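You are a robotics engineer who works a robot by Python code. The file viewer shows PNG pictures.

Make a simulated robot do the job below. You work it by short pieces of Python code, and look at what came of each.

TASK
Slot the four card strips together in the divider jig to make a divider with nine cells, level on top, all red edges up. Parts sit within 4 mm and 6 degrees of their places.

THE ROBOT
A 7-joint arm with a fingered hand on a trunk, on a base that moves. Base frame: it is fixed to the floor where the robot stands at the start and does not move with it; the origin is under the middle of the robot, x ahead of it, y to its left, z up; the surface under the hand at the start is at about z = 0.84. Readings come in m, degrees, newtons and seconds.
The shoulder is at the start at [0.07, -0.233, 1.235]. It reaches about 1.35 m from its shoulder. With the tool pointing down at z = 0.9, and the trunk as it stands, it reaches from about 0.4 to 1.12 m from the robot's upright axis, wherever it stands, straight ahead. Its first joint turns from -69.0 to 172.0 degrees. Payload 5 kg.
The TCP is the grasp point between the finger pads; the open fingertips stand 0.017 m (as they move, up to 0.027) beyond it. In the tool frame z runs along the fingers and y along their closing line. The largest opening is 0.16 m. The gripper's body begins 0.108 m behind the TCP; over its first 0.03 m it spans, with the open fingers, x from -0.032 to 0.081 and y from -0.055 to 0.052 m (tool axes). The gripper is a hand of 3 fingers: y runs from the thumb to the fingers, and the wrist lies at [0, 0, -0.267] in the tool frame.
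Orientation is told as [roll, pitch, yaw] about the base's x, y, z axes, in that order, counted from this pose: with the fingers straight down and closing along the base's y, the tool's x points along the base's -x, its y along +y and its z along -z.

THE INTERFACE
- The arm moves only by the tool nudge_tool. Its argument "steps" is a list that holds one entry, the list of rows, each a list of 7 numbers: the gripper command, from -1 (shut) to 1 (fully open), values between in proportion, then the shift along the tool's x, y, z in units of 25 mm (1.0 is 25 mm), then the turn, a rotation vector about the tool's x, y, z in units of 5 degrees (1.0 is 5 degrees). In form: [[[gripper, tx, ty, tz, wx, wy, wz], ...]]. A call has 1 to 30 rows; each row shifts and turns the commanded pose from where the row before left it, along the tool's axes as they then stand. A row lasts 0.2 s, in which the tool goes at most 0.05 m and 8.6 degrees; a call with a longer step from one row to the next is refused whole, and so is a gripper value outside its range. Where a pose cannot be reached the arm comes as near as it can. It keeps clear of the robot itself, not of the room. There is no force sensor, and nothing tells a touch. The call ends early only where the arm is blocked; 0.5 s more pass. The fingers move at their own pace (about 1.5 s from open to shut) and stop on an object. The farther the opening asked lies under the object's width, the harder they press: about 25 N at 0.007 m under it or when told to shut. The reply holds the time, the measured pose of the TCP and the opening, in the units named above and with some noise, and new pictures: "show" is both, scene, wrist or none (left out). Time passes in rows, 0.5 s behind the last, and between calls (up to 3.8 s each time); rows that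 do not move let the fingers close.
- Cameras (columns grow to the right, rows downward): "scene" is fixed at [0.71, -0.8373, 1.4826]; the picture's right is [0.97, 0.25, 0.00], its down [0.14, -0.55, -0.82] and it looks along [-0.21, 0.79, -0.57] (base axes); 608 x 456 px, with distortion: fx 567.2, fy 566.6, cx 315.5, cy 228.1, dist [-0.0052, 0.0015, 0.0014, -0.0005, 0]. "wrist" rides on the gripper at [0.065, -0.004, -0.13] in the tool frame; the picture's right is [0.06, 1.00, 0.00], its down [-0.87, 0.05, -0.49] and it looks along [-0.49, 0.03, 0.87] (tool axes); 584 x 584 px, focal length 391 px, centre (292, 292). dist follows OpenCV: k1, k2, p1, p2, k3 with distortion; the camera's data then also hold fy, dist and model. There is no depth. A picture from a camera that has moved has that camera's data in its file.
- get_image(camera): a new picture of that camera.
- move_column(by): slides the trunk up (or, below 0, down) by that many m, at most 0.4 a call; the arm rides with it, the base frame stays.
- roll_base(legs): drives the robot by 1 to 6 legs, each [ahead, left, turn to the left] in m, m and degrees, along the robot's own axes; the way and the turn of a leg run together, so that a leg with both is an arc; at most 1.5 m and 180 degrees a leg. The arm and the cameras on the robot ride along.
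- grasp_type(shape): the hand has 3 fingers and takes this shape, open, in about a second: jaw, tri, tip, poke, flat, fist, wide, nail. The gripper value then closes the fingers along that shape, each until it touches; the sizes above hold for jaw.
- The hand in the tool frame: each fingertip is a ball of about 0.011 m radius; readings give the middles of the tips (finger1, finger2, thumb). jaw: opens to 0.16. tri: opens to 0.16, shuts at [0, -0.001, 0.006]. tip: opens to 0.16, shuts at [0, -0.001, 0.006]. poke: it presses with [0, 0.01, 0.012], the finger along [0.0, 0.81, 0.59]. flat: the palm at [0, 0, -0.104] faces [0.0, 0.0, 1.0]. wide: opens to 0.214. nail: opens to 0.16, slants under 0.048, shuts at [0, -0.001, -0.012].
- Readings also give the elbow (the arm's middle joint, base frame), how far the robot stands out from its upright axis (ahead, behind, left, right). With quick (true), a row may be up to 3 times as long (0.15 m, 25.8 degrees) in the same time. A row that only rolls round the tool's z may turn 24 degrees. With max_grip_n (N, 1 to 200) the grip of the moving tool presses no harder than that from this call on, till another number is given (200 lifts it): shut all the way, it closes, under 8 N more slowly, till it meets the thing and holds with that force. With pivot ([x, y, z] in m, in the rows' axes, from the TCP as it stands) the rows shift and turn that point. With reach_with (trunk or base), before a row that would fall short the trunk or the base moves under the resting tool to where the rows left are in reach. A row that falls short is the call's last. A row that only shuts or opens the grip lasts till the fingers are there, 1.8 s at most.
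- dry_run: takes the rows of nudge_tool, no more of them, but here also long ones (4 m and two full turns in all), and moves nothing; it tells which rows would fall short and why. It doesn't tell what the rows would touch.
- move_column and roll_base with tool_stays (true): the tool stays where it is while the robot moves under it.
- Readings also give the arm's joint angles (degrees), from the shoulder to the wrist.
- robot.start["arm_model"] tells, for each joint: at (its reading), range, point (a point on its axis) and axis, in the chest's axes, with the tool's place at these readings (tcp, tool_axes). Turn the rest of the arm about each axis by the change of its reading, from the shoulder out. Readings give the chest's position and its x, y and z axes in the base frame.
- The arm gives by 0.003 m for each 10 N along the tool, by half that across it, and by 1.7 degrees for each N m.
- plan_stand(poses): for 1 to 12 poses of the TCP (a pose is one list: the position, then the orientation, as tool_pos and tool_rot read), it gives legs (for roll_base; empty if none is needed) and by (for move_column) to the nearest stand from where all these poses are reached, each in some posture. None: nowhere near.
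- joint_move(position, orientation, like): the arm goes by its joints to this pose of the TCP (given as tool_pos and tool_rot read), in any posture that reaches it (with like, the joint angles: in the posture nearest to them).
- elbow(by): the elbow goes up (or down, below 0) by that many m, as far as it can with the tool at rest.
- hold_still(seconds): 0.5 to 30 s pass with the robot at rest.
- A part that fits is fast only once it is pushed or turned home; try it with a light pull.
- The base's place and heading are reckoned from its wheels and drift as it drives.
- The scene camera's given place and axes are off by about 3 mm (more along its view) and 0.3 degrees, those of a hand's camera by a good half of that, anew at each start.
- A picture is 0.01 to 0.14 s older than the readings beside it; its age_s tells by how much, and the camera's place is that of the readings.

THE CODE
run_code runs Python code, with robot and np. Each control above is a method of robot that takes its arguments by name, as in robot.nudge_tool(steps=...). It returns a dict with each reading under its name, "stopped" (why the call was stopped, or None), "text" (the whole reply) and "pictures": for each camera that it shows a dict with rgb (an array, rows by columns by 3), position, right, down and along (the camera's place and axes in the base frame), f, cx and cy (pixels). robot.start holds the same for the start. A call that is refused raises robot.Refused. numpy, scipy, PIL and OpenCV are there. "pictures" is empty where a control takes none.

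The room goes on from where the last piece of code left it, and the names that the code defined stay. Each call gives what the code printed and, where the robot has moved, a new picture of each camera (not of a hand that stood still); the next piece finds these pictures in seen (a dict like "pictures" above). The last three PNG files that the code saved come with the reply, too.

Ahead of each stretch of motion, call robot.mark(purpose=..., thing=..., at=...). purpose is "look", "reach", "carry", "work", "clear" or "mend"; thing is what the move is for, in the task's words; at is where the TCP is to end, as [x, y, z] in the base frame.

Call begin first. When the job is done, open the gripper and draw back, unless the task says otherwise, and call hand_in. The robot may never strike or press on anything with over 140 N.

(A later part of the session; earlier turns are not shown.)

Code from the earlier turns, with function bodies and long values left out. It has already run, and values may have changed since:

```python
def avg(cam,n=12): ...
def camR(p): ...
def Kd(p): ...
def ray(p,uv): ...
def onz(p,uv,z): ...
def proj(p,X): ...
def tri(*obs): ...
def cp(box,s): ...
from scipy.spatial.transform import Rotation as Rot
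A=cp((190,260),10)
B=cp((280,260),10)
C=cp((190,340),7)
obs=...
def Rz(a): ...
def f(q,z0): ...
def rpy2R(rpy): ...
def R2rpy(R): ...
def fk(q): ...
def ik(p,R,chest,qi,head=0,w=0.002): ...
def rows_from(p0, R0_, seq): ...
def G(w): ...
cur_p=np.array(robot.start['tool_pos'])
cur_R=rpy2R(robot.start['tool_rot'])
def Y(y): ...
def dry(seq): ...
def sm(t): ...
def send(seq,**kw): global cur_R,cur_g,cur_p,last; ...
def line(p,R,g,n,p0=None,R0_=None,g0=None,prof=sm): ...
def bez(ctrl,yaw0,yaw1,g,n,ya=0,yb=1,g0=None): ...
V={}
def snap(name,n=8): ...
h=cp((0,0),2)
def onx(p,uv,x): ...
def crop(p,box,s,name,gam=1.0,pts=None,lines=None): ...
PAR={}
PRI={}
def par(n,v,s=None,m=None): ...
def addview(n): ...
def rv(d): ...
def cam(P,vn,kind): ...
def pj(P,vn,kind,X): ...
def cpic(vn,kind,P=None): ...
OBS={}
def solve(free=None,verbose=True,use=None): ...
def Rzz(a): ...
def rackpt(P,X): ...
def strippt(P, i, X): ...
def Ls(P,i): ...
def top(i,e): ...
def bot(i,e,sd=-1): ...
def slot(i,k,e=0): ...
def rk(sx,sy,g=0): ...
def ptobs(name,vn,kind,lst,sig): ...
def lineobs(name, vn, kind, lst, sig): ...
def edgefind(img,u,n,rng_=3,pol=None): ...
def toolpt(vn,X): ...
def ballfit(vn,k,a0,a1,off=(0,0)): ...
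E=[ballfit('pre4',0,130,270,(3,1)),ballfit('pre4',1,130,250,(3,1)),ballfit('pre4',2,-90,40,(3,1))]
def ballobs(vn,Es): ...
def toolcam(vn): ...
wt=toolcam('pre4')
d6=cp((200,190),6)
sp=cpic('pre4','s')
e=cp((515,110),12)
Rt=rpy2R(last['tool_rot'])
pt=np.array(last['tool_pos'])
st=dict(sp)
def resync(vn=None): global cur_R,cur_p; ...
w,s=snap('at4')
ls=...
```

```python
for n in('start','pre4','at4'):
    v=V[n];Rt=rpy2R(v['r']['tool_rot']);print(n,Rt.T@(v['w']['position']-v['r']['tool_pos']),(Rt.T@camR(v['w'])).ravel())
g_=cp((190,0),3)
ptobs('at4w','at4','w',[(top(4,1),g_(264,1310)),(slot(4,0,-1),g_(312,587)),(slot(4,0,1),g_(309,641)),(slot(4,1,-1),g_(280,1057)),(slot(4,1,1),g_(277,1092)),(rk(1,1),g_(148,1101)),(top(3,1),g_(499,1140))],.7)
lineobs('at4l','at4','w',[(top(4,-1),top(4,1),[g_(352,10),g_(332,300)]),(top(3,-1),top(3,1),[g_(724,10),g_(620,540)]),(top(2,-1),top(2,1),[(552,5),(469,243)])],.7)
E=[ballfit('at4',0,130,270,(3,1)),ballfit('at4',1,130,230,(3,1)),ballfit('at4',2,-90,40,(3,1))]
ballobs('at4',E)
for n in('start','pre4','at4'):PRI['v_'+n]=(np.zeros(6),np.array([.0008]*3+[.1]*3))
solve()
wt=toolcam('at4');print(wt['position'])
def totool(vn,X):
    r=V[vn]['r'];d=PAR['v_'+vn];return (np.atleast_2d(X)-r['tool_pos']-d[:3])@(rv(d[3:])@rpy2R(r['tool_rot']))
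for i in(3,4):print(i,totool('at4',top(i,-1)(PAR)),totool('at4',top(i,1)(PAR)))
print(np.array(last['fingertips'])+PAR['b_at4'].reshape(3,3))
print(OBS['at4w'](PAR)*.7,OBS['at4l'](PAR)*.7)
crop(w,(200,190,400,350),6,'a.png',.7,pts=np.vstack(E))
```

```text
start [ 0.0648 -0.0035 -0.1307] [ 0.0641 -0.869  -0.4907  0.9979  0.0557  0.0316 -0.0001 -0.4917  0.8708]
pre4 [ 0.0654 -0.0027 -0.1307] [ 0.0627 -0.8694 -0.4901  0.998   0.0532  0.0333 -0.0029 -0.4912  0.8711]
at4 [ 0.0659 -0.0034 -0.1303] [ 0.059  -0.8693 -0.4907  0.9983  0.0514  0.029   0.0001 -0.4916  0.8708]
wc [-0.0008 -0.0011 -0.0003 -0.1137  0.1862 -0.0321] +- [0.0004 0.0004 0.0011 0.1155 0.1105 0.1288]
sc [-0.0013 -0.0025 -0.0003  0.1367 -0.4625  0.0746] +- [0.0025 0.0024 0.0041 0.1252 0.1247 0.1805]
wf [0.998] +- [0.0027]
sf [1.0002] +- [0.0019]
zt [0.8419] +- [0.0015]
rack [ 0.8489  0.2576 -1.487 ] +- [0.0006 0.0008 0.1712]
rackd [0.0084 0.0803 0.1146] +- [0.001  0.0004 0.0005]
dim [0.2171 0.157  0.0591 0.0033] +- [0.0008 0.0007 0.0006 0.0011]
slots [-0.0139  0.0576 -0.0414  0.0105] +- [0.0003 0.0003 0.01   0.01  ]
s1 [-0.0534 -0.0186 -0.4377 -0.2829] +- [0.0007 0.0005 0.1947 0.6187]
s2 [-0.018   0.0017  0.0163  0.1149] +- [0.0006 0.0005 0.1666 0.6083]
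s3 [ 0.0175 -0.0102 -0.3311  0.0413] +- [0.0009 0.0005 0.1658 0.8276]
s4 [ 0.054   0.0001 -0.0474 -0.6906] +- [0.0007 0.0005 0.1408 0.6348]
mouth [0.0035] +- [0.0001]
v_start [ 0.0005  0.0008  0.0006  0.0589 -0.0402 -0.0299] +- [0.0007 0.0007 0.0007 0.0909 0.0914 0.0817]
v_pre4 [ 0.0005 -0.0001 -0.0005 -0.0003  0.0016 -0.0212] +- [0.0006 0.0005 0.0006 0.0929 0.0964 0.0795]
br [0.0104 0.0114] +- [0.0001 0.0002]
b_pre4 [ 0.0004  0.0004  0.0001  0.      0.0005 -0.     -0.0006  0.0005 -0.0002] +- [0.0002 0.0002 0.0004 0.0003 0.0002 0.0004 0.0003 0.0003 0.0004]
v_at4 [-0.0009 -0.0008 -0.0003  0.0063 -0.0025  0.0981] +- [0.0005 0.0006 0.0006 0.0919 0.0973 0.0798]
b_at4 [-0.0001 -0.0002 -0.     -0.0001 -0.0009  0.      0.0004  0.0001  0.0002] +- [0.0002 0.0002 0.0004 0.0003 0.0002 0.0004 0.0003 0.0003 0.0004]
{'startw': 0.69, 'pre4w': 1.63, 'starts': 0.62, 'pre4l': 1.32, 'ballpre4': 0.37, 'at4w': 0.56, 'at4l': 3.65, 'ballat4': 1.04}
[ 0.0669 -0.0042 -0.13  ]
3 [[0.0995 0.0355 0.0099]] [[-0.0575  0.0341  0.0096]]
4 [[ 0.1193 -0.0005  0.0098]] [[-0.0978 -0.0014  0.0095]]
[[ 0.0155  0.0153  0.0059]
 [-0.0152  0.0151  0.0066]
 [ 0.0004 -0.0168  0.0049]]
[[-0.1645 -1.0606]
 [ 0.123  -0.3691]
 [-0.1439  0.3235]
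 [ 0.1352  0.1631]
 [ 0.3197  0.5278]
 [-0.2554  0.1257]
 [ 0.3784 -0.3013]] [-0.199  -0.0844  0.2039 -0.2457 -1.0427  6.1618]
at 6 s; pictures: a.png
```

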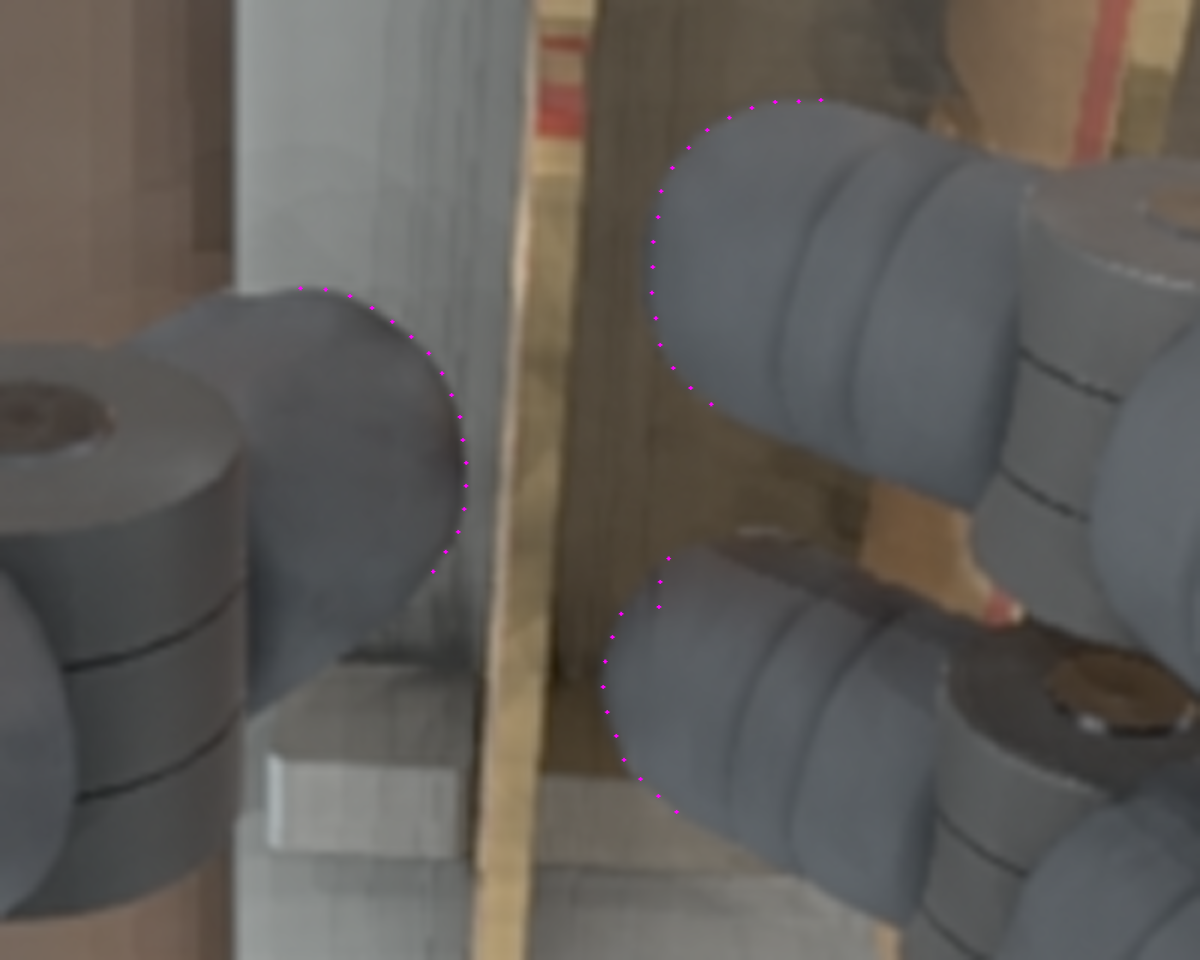

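```python
def rel(rows,**kw):
    # rows: (opening, dx,dy,dz mm in tool axes[, wx,wy,wz deg])
    p=cur_p.copy();R=cur_R.copy();seq=[]
    for r in rows:
        p=p+R@np.array(r[1:4])/1000
        if len(r)>4:R=R@rv(r[4:7])
        seq.append((p,R,r[0]))
    return send(seq,**kw)
rel([(.0045,0,-.7,2),(.0045,0,0,3),(.0045,0,0,3),(.0045,0,0,1),(.0045,0,0,0),(0,0,0,0),(0,0,0,0)],max_grip_n=20)
w,s=snap('grip4');addview('grip4')
crop(w,(190,0,480,460),3,'a.png',.7);crop(s,(505,120,600,220),10,'b.png',.6)
```

```text
cmd [0.9036 0.266  0.909 ] [ 0.   0.  88.5] | meas [0.9033, 0.2669, 0.911] [0.0, 0.0, 88.6] w 0.0071 stop None t 7.8
[[0.0149, 0.0095, 0.0042], [-0.0151, 0.0096, 0.0045], [-0.0003, -0.0097, 0.0022]] [106.2, -18.0, -126.2, 48.1, -67.6, 38.3, -19.6] [0.0061, 0.0002, 1.2334] [-0.0029, 0.0015, -0.2]
at 8 s; pictures: scene, wrist, a.png, b.png
```

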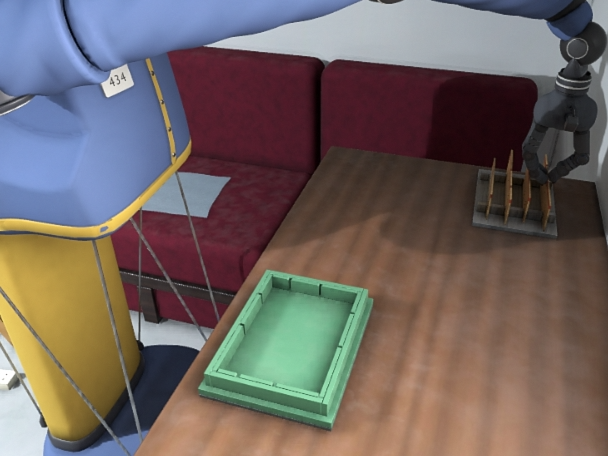

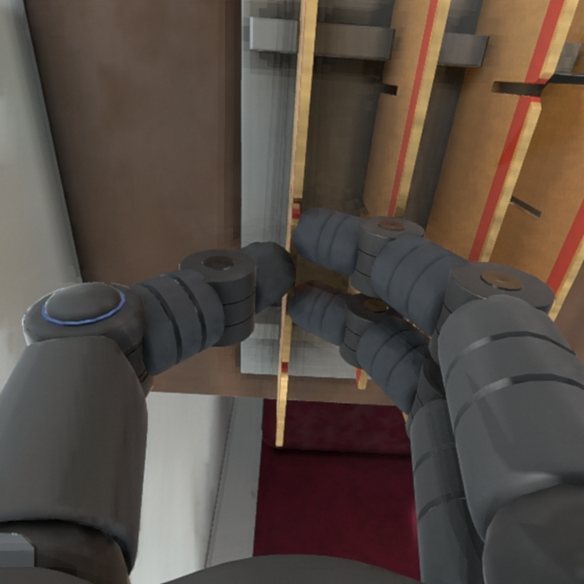

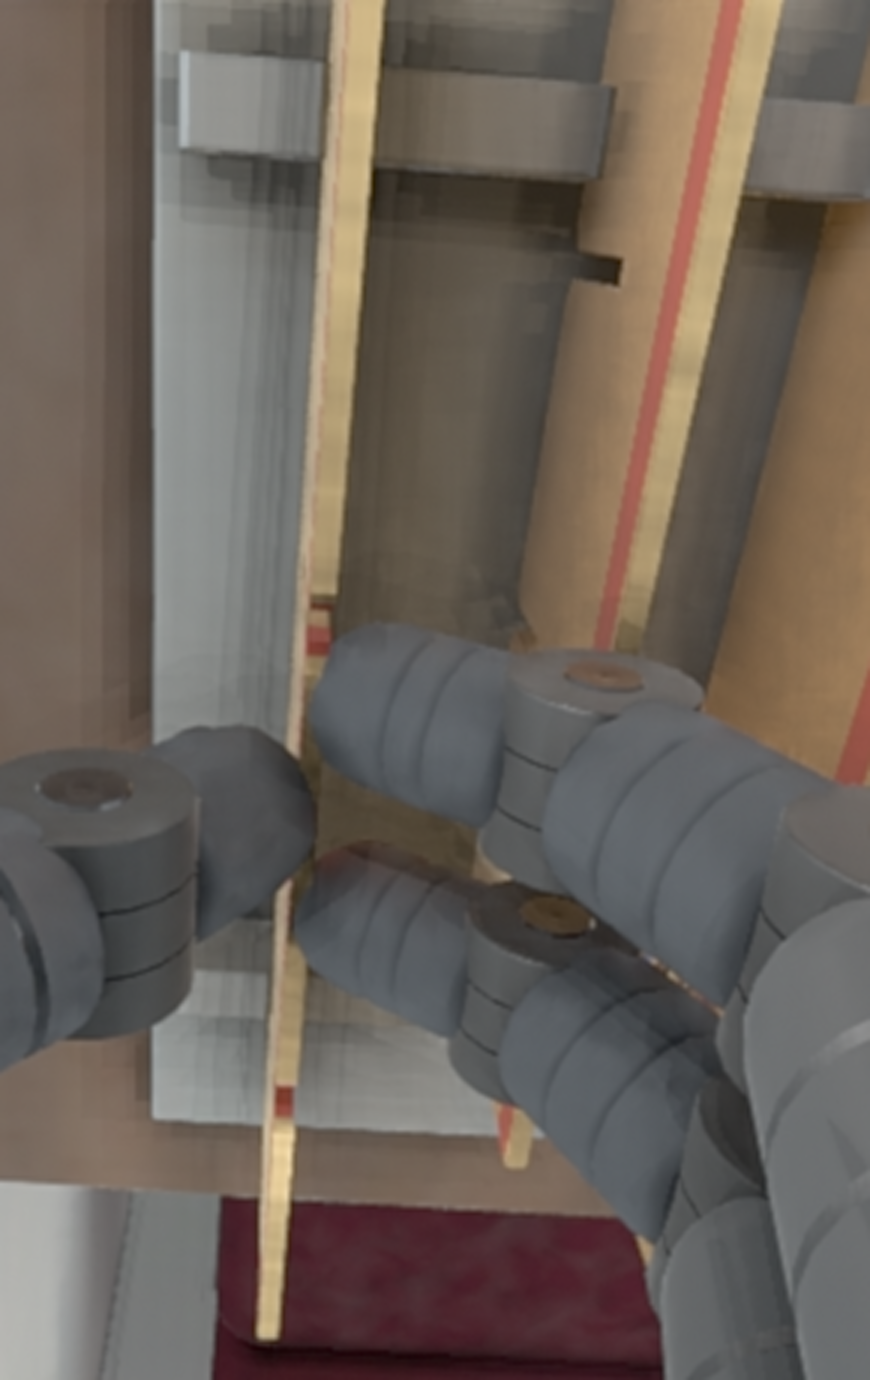

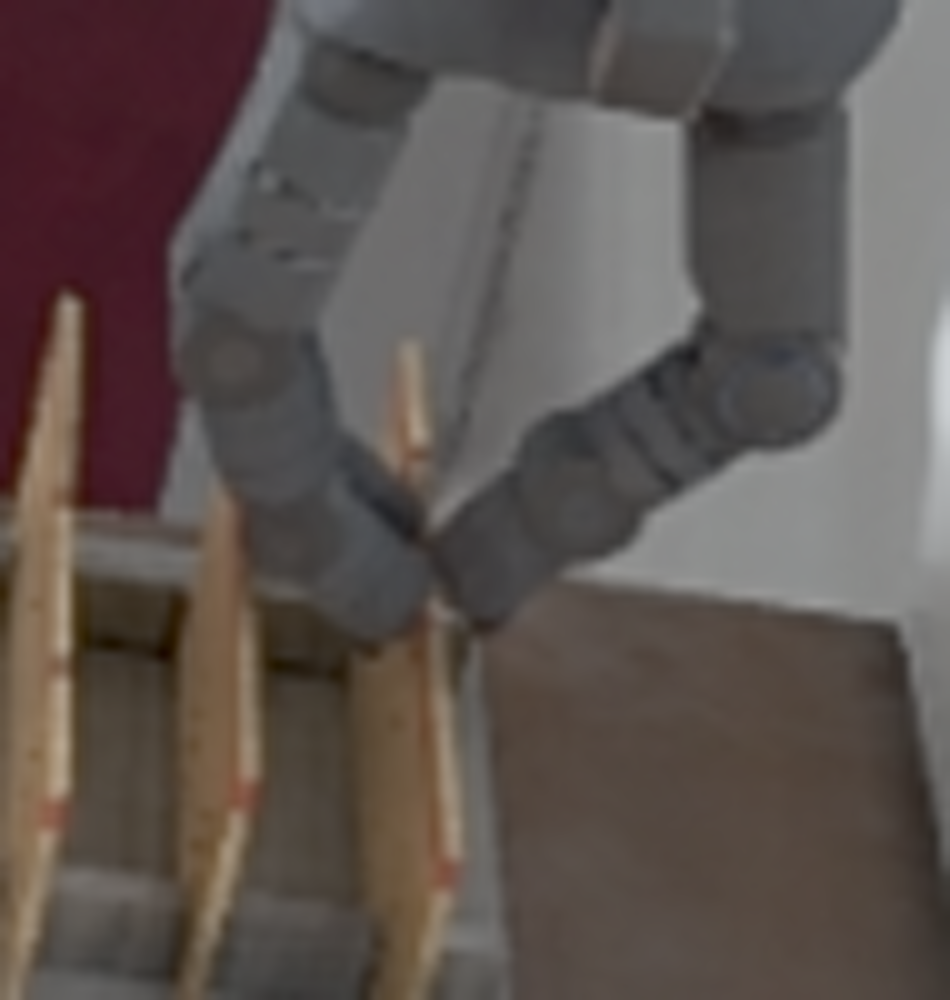

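```python
crop(w,(245,185,345,345),8,'a.png',.6)
st=cpic('grip4','s')
ls=[pj(PAR,'grip4','s',np.vstack([top(i,-1)(PAR),top(i,1)(PAR)])) for i in(3,4)]
crop(s,(515,145,575,215),16,'b.png',.6,lines=ls,pts=proj(st,toolpt('grip4',last['fingertips'])))
for i in(3,4):print(i,totool('grip4',top(i,-1)(PAR)),totool('grip4',top(i,1)(PAR)))
ls=[pj(PAR,'grip4','w',np.vstack([strippt(PAR,i,[sd*.0017,e*Ls(PAR,i)/2*(1 if e>0 else .6),PAR['dim'][2]]) for e in(-1,1)])) for i in(2,3,4) for sd in(-1,1)]
crop(w,(230,0,584,460),3,'c.png',.7,lines=ls)
```

```text
3 [[0.0994 0.0372 0.0016]] [[-0.0576  0.036   0.0016]]
4 [[0.1192 0.0011 0.0016]] [[-0.0979  0.0006  0.0016]]
at 8 s; pictures: a.png, b.png, c.png
```

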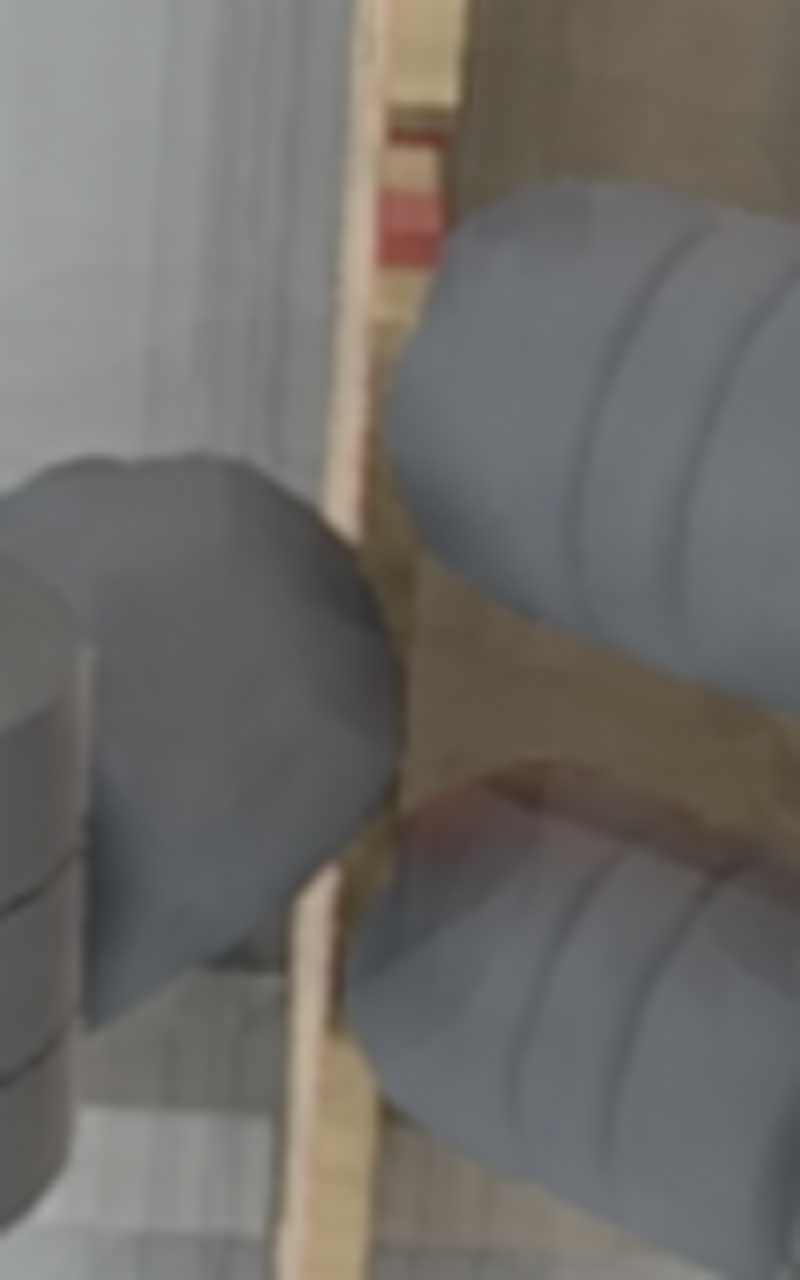

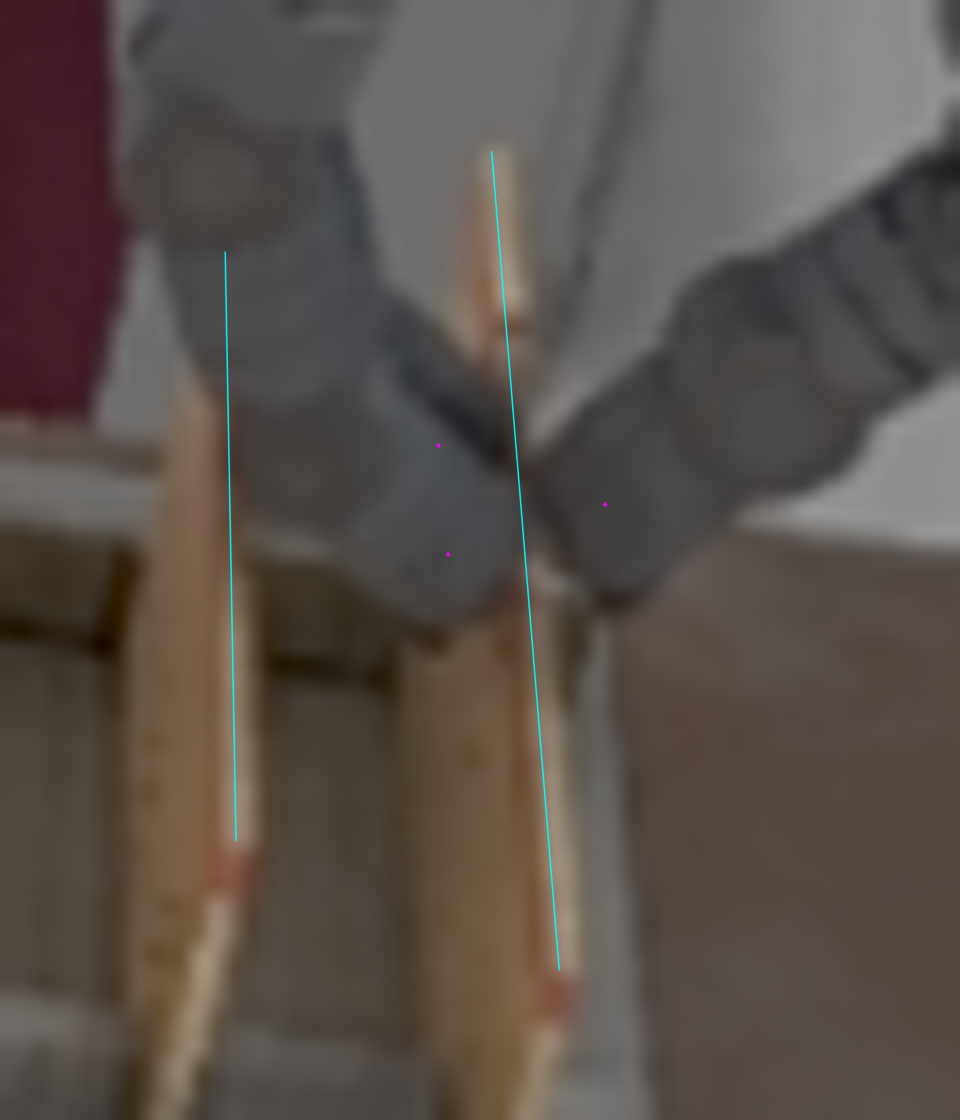

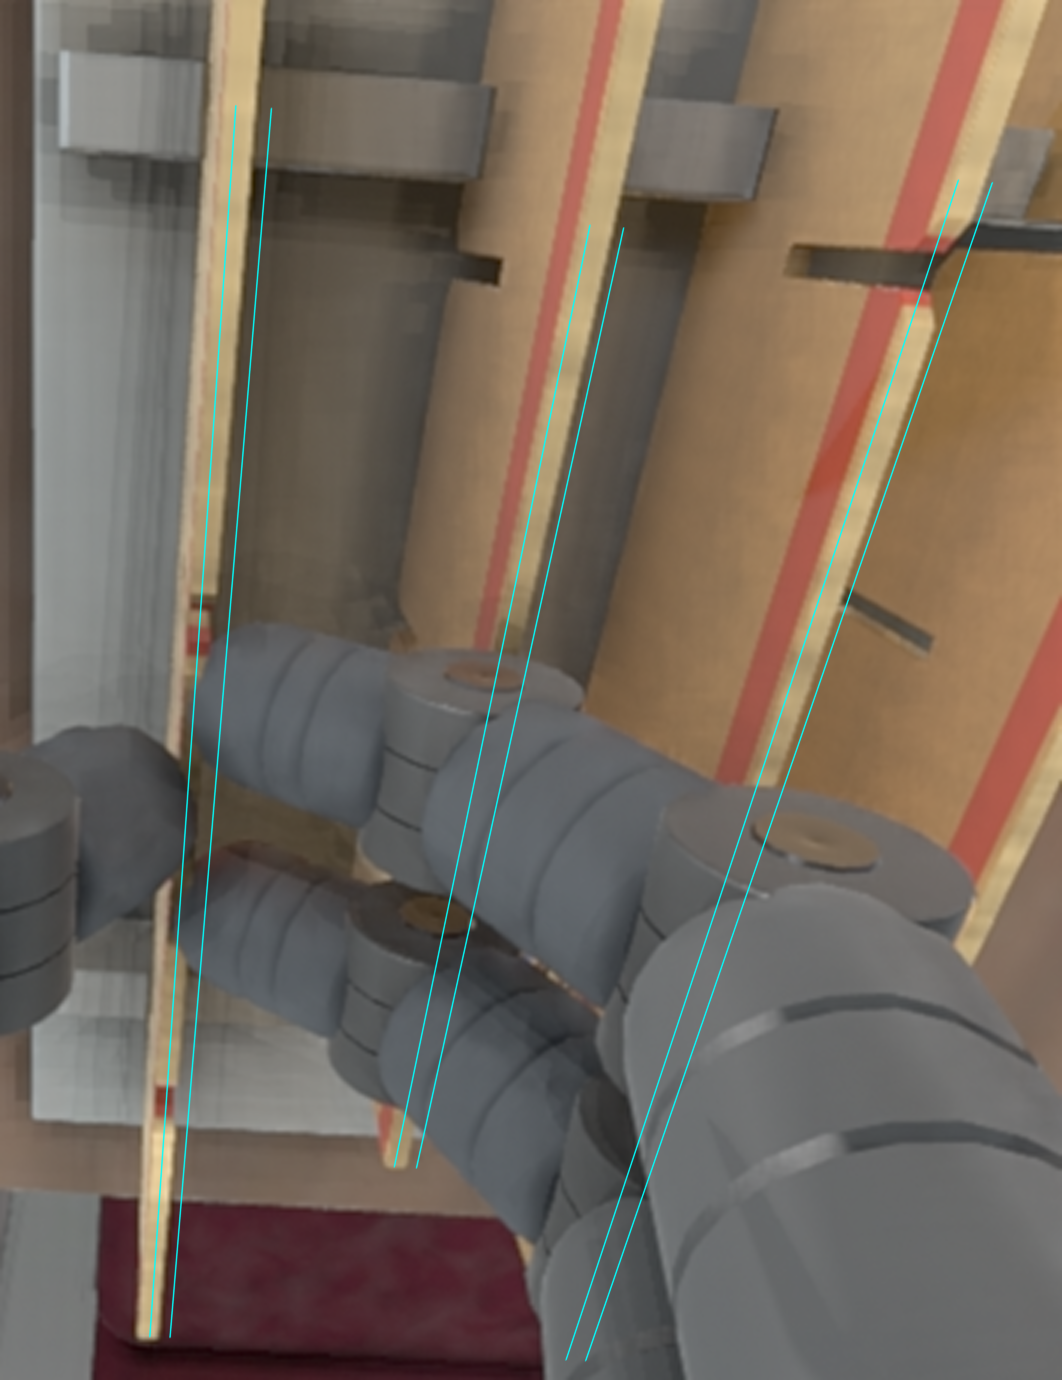

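```python
E=[ballfit('grip4',0,100,290,(2,1)),ballfit('grip4',1,100,270,(2,1)),ballfit('grip4',2,-110,70,(2,1))]
wt=toolcam('at4')
def sil(C_,r):
    d=np.array(C_)-wt['position'];d/=np.linalg.norm(d);e1=np.cross([1,0,0],d);e1/=np.linalg.norm(e1);e2=np.cross(d,e1)
    return proj(wt,[C_+r*(np.cos(a)*e1+np.sin(a)*e2) for a in np.linspace(0,2*np.pi,40)])
ft=np.array(last['fingertips'])
ims=[]
crop(V['grip4']['w'],(245,195,345,335),7,'a.png',.6,pts=np.vstack([sil(ft[k],r) for k,r in enumerate([.0104,.0104,.0114])]))
ft2=np.array(V['at4']['r']['fingertips'])+PAR['b_at4'].reshape(3,3)
crop(V['at4']['w'],(228,195,358,335),7,'b.png',.6,pts=np.vstack([sil(ft2[k],r) for k,r in enumerate([.0104,.0104,.0114])]))
print(last['text'])
```

```text
t: 7.8
tool_pos: [0.9033, 0.2669, 0.911]
tool_rot: [0.0, 0.0, 88.6]
width: 0.0071
shape: jaw
fingertips: [[0.0149, 0.0095, 0.0042], [-0.0151, 0.0096, 0.0045], [-0.0003, -0.0097, 0.0022]]
joint angles: [106.2, -18.0, -126.2, 48.1, -67.6, 38.3, -19.6]
elbow: [0.5827, -0.0308, 1.3596]
joints allow a turn about the tool's z of: [200.0, -170.0]
trunk travel left (down, up): [-0.625, 0.315]
robot x, y, heading: [-0.0029, 0.0015, -0.2]
stands out: [0.974, 0.28, 0.354, 0.32]
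chest position: [0.0061, 0.0002, 1.2334]
chest axes: [[1.0, 0.0, -0.005], [0.0, 1.0, 0.0001], [0.005, -0.0001, 1.0]]
at 8 s; pictures: a.png, b.png
```

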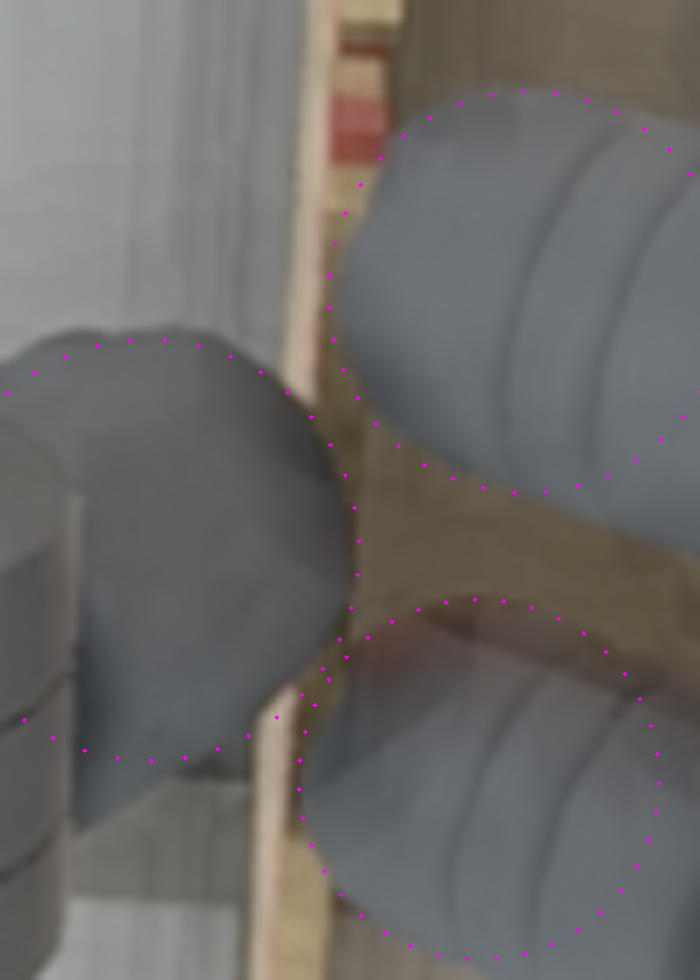

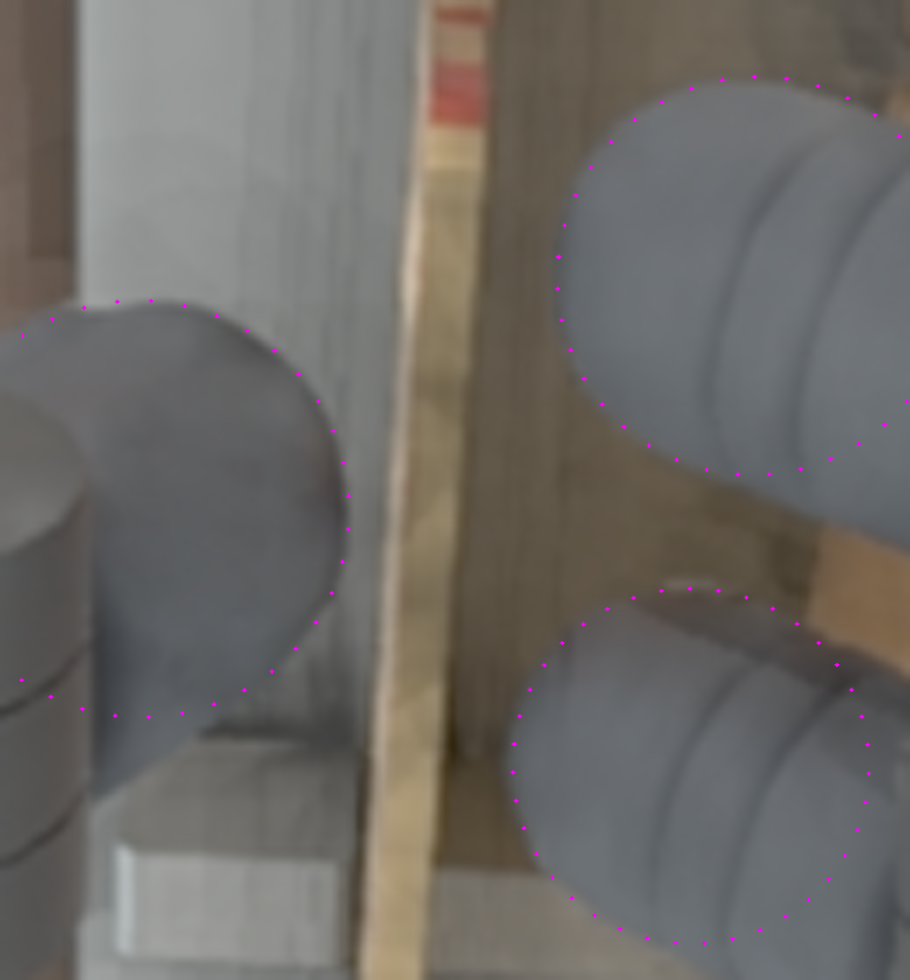

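```python
rel([(0,0,0,0),(0,0,0,1),(0,0,0,1.5),(0,0,0,1),(0,0,0,0)],max_grip_n=3)
w,s=snap('grip4b');addview('grip4b')
crop(w,(190,0,480,460),3,'a.png',.7);crop(s,(505,120,600,220),10,'b.png',.6)
```

```text
cmd [0.9036 0.266  0.9055] [ 0.   0.  88.5] | meas [0.9041, 0.2668, 0.9059] [0.1, 0.0, 88.5] w 0.0042 stop None t 8.9
[[0.0155, 0.0109, 0.0048], [-0.0146, 0.0105, 0.0062], [-0.0002, -0.0119, 0.0047]] [105.9, -18.0, -126.3, 48.1, -67.4, 38.0, -19.5] [0.0066, 0.0003, 1.2334] [-0.0029, 0.0015, -0.2]
at 9 s; pictures: scene, wrist, a.png, b.png
```

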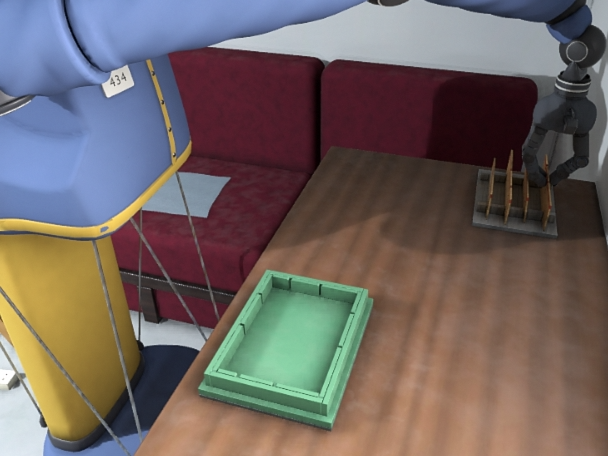

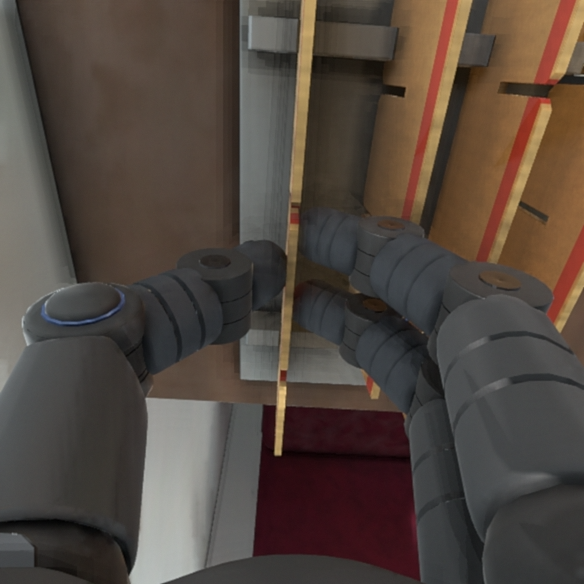

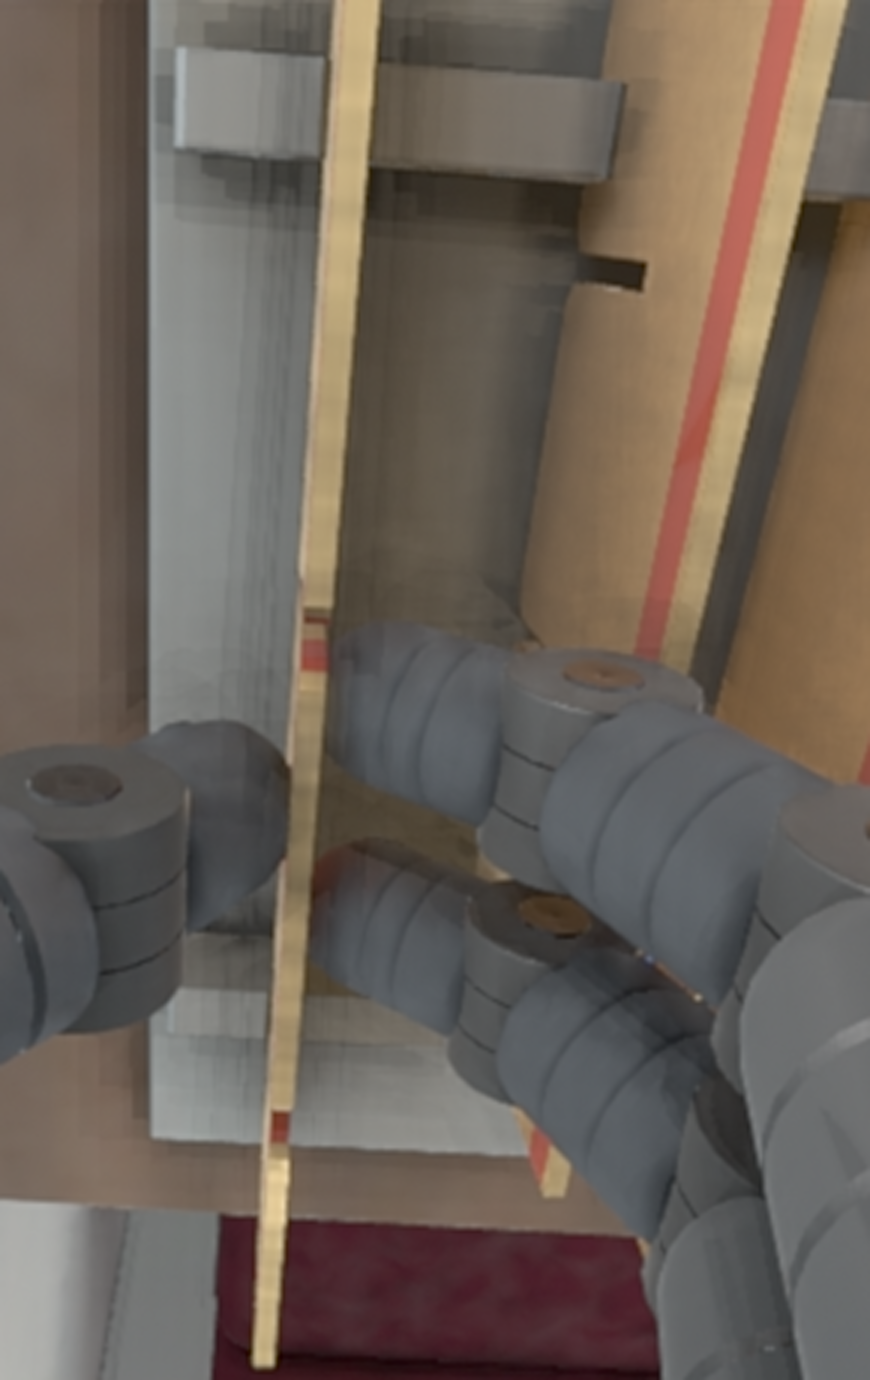

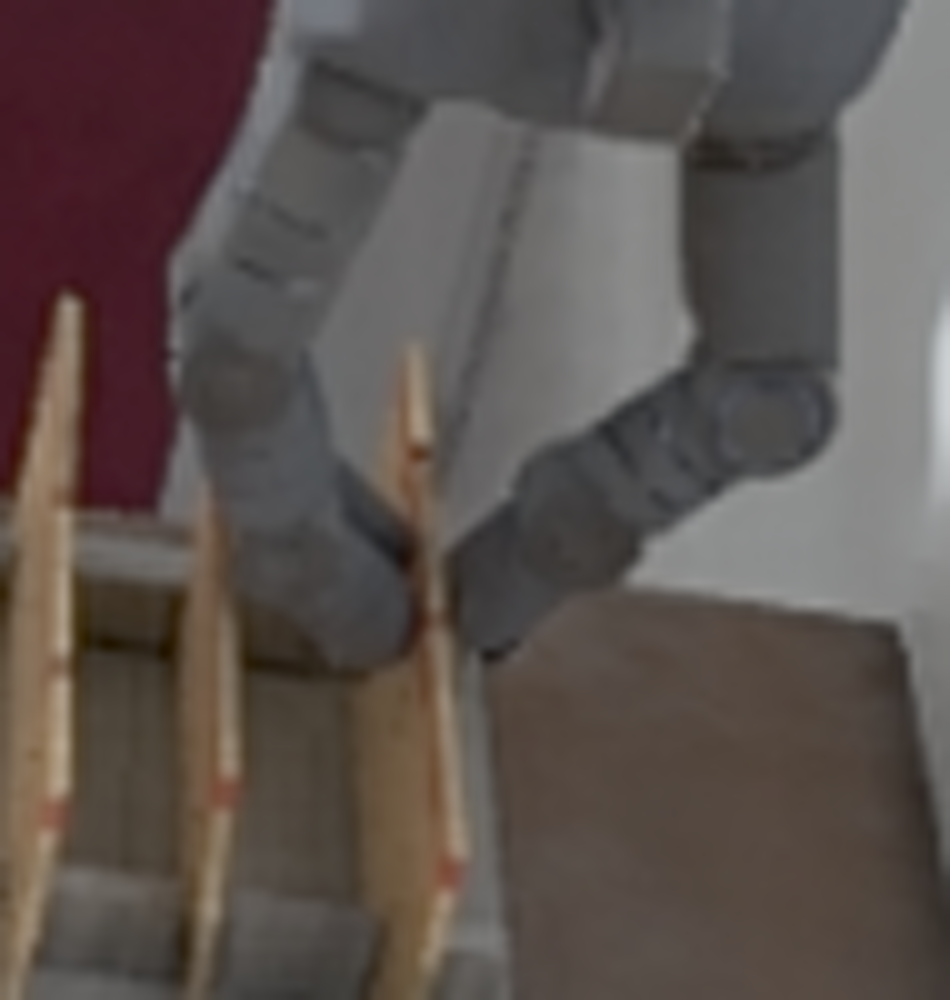

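```python
robot.mark(purpose='carry',thing='first long card strip',at=[0.535,-0.25,0.912])
send([(cur_p.copy(),cur_R,0)]+line(cur_p+[0,0,.08],cur_R,0,8),max_grip_n=8)
w,s=snap('lift4');addview('lift4')
crop(w,(190,0,480,480),3,'a.png',.7);crop(s,(480,90,608,240),7,'b.png',.6)
```

```text
cmd [0.9036 0.266  0.9855] [ 0.   0.  88.5] | meas [0.9032, 0.2663, 0.9847] [0.0, 0.0, 88.6] w 0.0019 stop None t 11.1
[[0.0147, 0.0094, 0.0052], [-0.0148, 0.0086, 0.005], [0.0011, -0.0088, 0.0033]] [111.0, -18.5, -125.9, 47.0, -71.0, 42.9, -22.1] [0.0066, 0.0004, 1.2334] [-0.0029, 0.0015, -0.2]
at 11 s; pictures: scene, wrist, a.png, b.png
```

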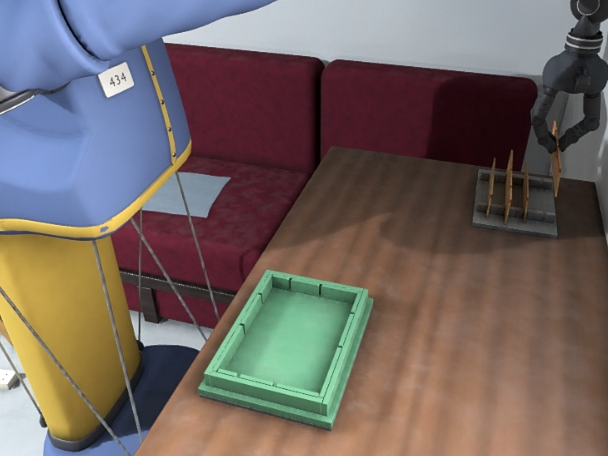

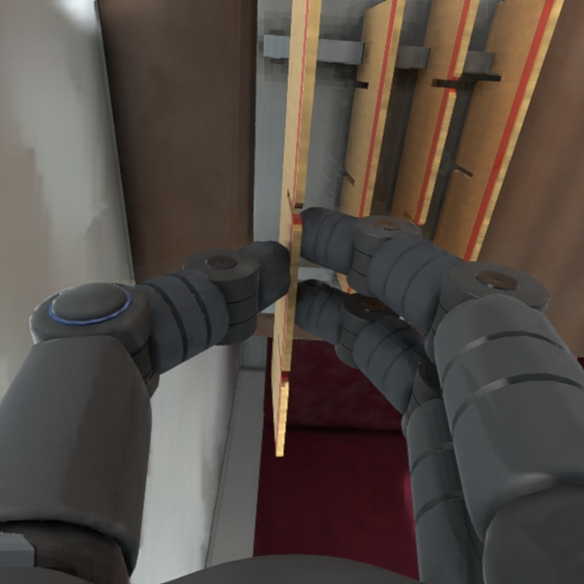

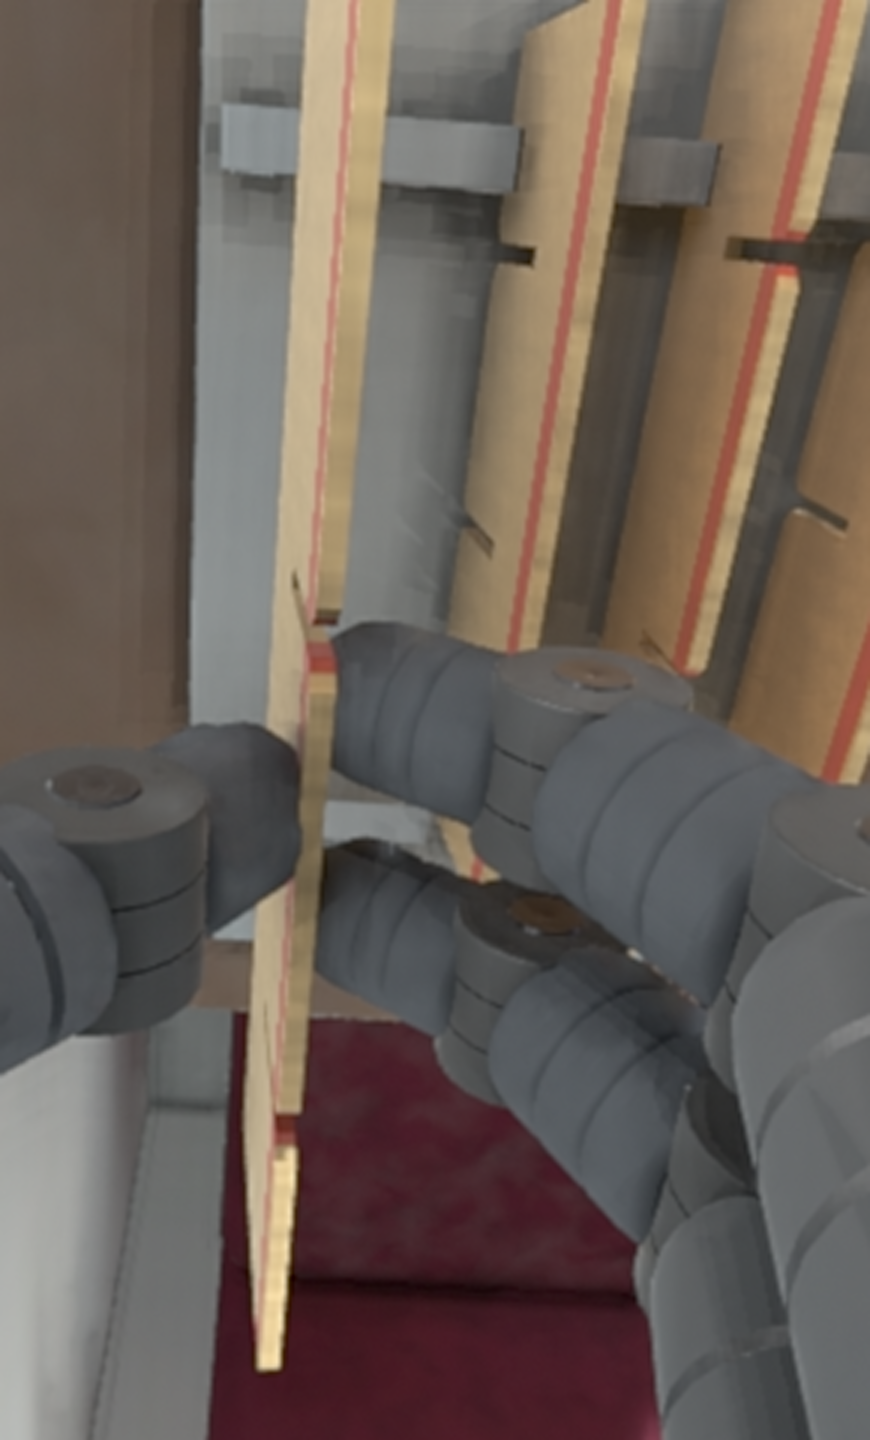

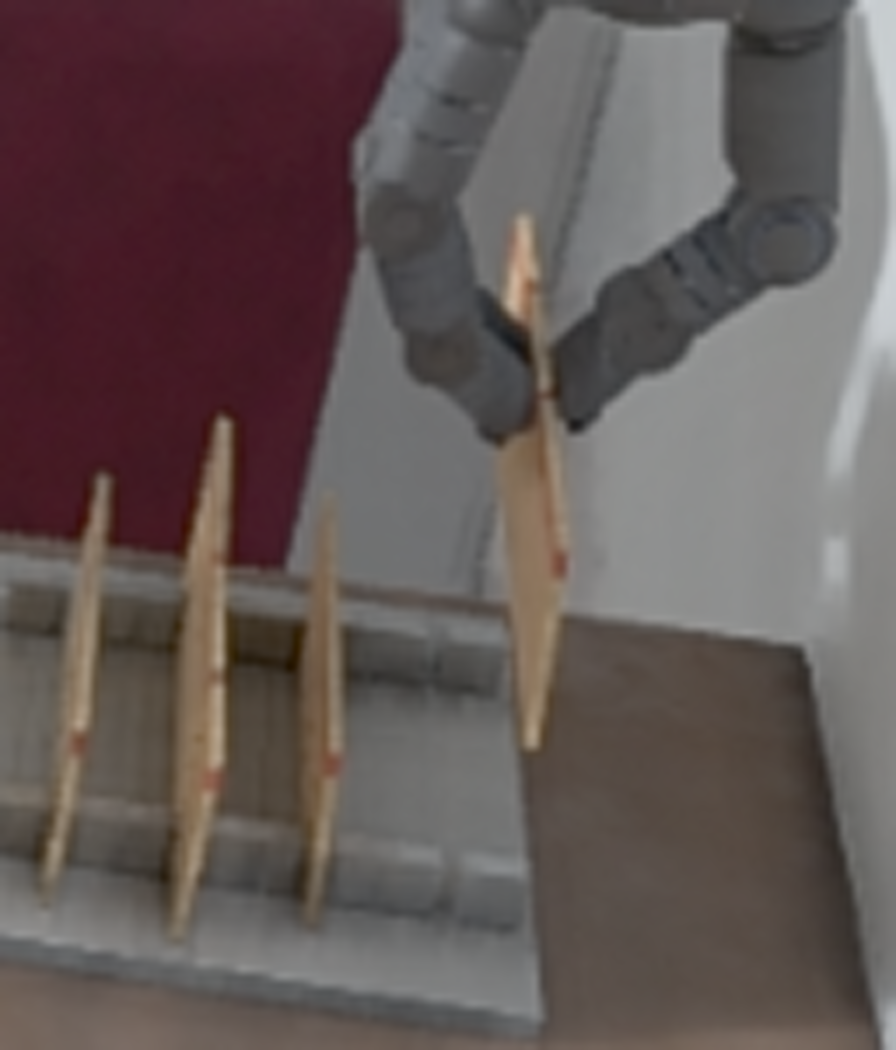

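```python
RAW={}
def fuse():
    global MR,Mt
    for n,v in V.items():
        if n not in RAW: RAW[n]=(np.array(v['r']['tool_pos']),rpy2R(v['r']['tool_rot']),np.array(v['w']['position']),camR(v['w']))
    if 'MR' not in globals():
        MR=Rot.from_matrix([Rt.T@Rc for pt,Rt,pc,Rc in RAW.values()]).mean().as_matrix();Mt=np.mean([Rt.T@(pc-pt) for pt,Rt,pc,Rc in RAW.values()],0)
    for n,v in V.items():
        pt,Rt,pc,Rc=RAW[n];R=Rot.from_matrix([Rt,Rc@MR.T]).mean().as_matrix();p=(pt+pc-R@Mt)/2
        v['r']['tool_pos']=p;v['r']['tool_rot']=R2rpy(R);Rw=R@MR
        v['w'].update(position=p+R@Mt,right=Rw[:,0],down=Rw[:,1],along=Rw[:,2]);v['Rw']=Rw;v['Rt']=R
fuse();print(Mt)
def addview(n): fuse();par('v_'+n,[0]*6,[.0005]*3+[.08]*3)
for n in V:addview(n)
par('jig',[.5255,-.2595,-2.5],[.05,.05,5]);par('jh',[.0155,.0402],[.01,.01]);par('jo',[.087,.117],[.01,.01]);par('jb',[.0955,.1255],[.01,.01]);par('ji',[.0725,.103],[.01,.01]);par('jg',[-.0412,.0104,-.0158,.0567],[.01]*4)
def jigpt(P,X): return np.atleast_2d(X)@Rzz(P['jig'][2]).T+[P['jig'][0],P['jig'][1],P['zt'][0]]
def jc(k,sx,sy):
    def f(P):
        xy={'t':'jo','w':'jo','b':'jb','g':'jb','i':'ji','f':'ji'}[k];z={'t':P['jh'][1],'i':P['jh'][1],'w':P['jh'][0],'b':P['jh'][0],'f':P['jh'][0],'g':0}[k]
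        return jigpt(P,[sx*P[xy][0],sy*P[xy][1],z])
    return f
def gr(k,sd,zf=1,dep=0): # groove k on side sd, at the inner face (+dep), height fraction
    def f(P):
        z=P['jh'][0]+zf*(P['jh'][1]-P['jh'][0])
        return jigpt(P,[P['jg'][k],sd*(P['ji'][1]+dep),z] if k<2 else [sd*(P['ji'][0]+dep),P['jg'][k],z])
    return f
ptobs('jigs','start','s',[(jc(k,sx,sy),uv) for uv,k,sx,sy in obs]+[(jc('i',-1,1),A(822,158)),(jc('i',1,1),B(772,336)),(jc('f',-1,1),A(823,275)),
 (gr(0,1,.4),A(998,250)),(gr(1,1,.4),B(401,312)),(gr(0,-1,1,.003),C(337,250)),(gr(1,-1,1,.003),C(590,310)),(gr(3,-1,1,.003),A(697,337)),(gr(2,-1,1,.003),A(517,645)),(gr(3,1,1,.003),B(725,530)),(gr(2,1,1,.003),B(597,867))],.5)
# held strip: X = (along tool x, across tool y, down from top), centre of top edge
def heldpt(P,vn,hn,X):
    hh=P[hn];Xt=np.atleast_2d(X)@rv(hh[3:]).T+hh[:3];d=P['v_'+vn]
    return Xt@(rv(d[3:])@V[vn]['Rt']).T+V[vn]['r']['tool_pos']+d[:3]
def hp(vn,hn,e,sd,dn,L=0,off=0): return lambda P:heldpt(P,vn,hn,[e*P['dim'][L]/2+off,sd*P['dim'][3]/2,dn*P['dim'][2]])
def hslot(vn,hn,k,e): return lambda P:heldpt(P,vn,hn,[P[hn+'x'][0]*0-P['slots'][k]+e*P['mouth'][0],0,0])
def autoline(vn,kind,f0,f1,t0,t1,n,rng_=2.5,pol=None,thr=6):
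    a,b=f0(PAR)[0],f1(PAR)[0];U=pj(PAR,vn,kind,[a+(b-a)*t for t in np.linspace(t0,t1,n)]);d=U[-1]-U[0];nn=np.array([-d[1],d[0]])/np.hypot(*d);out=[]
    for u in U:
        if min(u)<5 or u[0]>V[vn][kind]['rgb'].shape[1]-6 or u[1]>V[vn][kind]['rgb'].shape[0]-6: continue
        q,m=edgefind(V[vn][kind]['rgb'],u,nn,rng_,pol)
        if m>thr: out.append(q)
    return (f0,f1,np.array(out).reshape(-1,2))
par('h4',[.0107,0,-.003,5,0,0],[.01,.005,.005,10,3,3]);par('h4x',[0],[1])
vn='lift4';k_=cp((480,90),7)
ptobs('lift4w',vn,'w',[(hp(vn,'h4',-1,0,0),g_(269,1371)),(hslot(vn,'h4',0,1),g_(328,614)),(hslot(vn,'h4',0,-1),g_(322,672)),(hslot(vn,'h4',1,1),g_(289,1113)),(hslot(vn,'h4',1,-1),g_(285,1146)),(rk(1,1),g_(185,940))][:5],.7)
lineobs('lift4l',vn,'w',[(hp(vn,'h4',1,1,0),hp(vn,'h4',-1,1,0),[g_(396,10),g_(371,300),g_(346,580),g_(309,1050),g_(285,1340)]),(hp(vn,'h4',1,-1,0),hp(vn,'h4',-1,-1,0),[g_(359,10),g_(337,300),g_(316,580),g_(282,1050)]),(hp(vn,'h4',1,-1,1),hp(vn,'h4',-1,-1,1),[g_(305,10),g_(289,300),g_(273,580),g_(249,1000)])],.5)
ptobs('lift4s',vn,'s',[(hp(vn,'h4',1,0,0),k_(561,551)),(hp(vn,'h4',1,0,1),k_(532,750)),(hp(vn,'h4',-1,0,0),k_(522,212))],.5)
solve(verbose=['wc','sc','zt','dim','jig','jh','jo','ji','jg','h4','slots'])
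```

```text
[ 0.0651 -0.0035 -0.1312]
wc [-0.0002 -0.002   0.0001 -0.1649  0.232  -0.0763] +- [0.0004 0.0003 0.001  0.1059 0.0962 0.1224]
sc [-0.0024 -0.0024  0.001   0.0872 -0.4065 -0.024 ] +- [0.0024 0.0023 0.0038 0.1099 0.1162 0.1406]
zt [0.8413] +- [0.0014]
dim [0.2174 0.157  0.0591 0.0034] +- [0.0007 0.0006 0.0005 0.0001]
slots [-0.014   0.0576 -0.0414  0.0105] +- [0.0003 0.0003 0.01   0.01  ]
jig [ 0.5153 -0.2574 -2.2602] +- [0.0017 0.0023 0.1605]
jh [0.0155 0.0399] +- [0.001 0.001]
jo [0.0872 0.1173] +- [0.0005 0.0006]
ji [0.0731 0.1042] +- [0.0005 0.0006]
jg [-0.0418  0.0105 -0.0158  0.057 ] +- [0.0006 0.0006 0.0008 0.0009]
h4 [ 0.0111  0.0014 -0.0033  4.9756 -0.2633  0.2769] +- [0.0006 0.0002 0.0011 0.1764 0.2897 0.1277]
{'startw': 0.72, 'pre4w': 1.69, 'starts': 0.65, 'pre4l': 1.31, 'ballpre4': 0.35, 'at4w': 0.54, 'at4l': 3.58, 'ballat4': 1.06, 'jigs': 0.68, 'lift4w': 0.73, 'lift4l': 0.78, 'lift4s': 0.49}
at 11 s; pictures: none, as the robot has not moved
```

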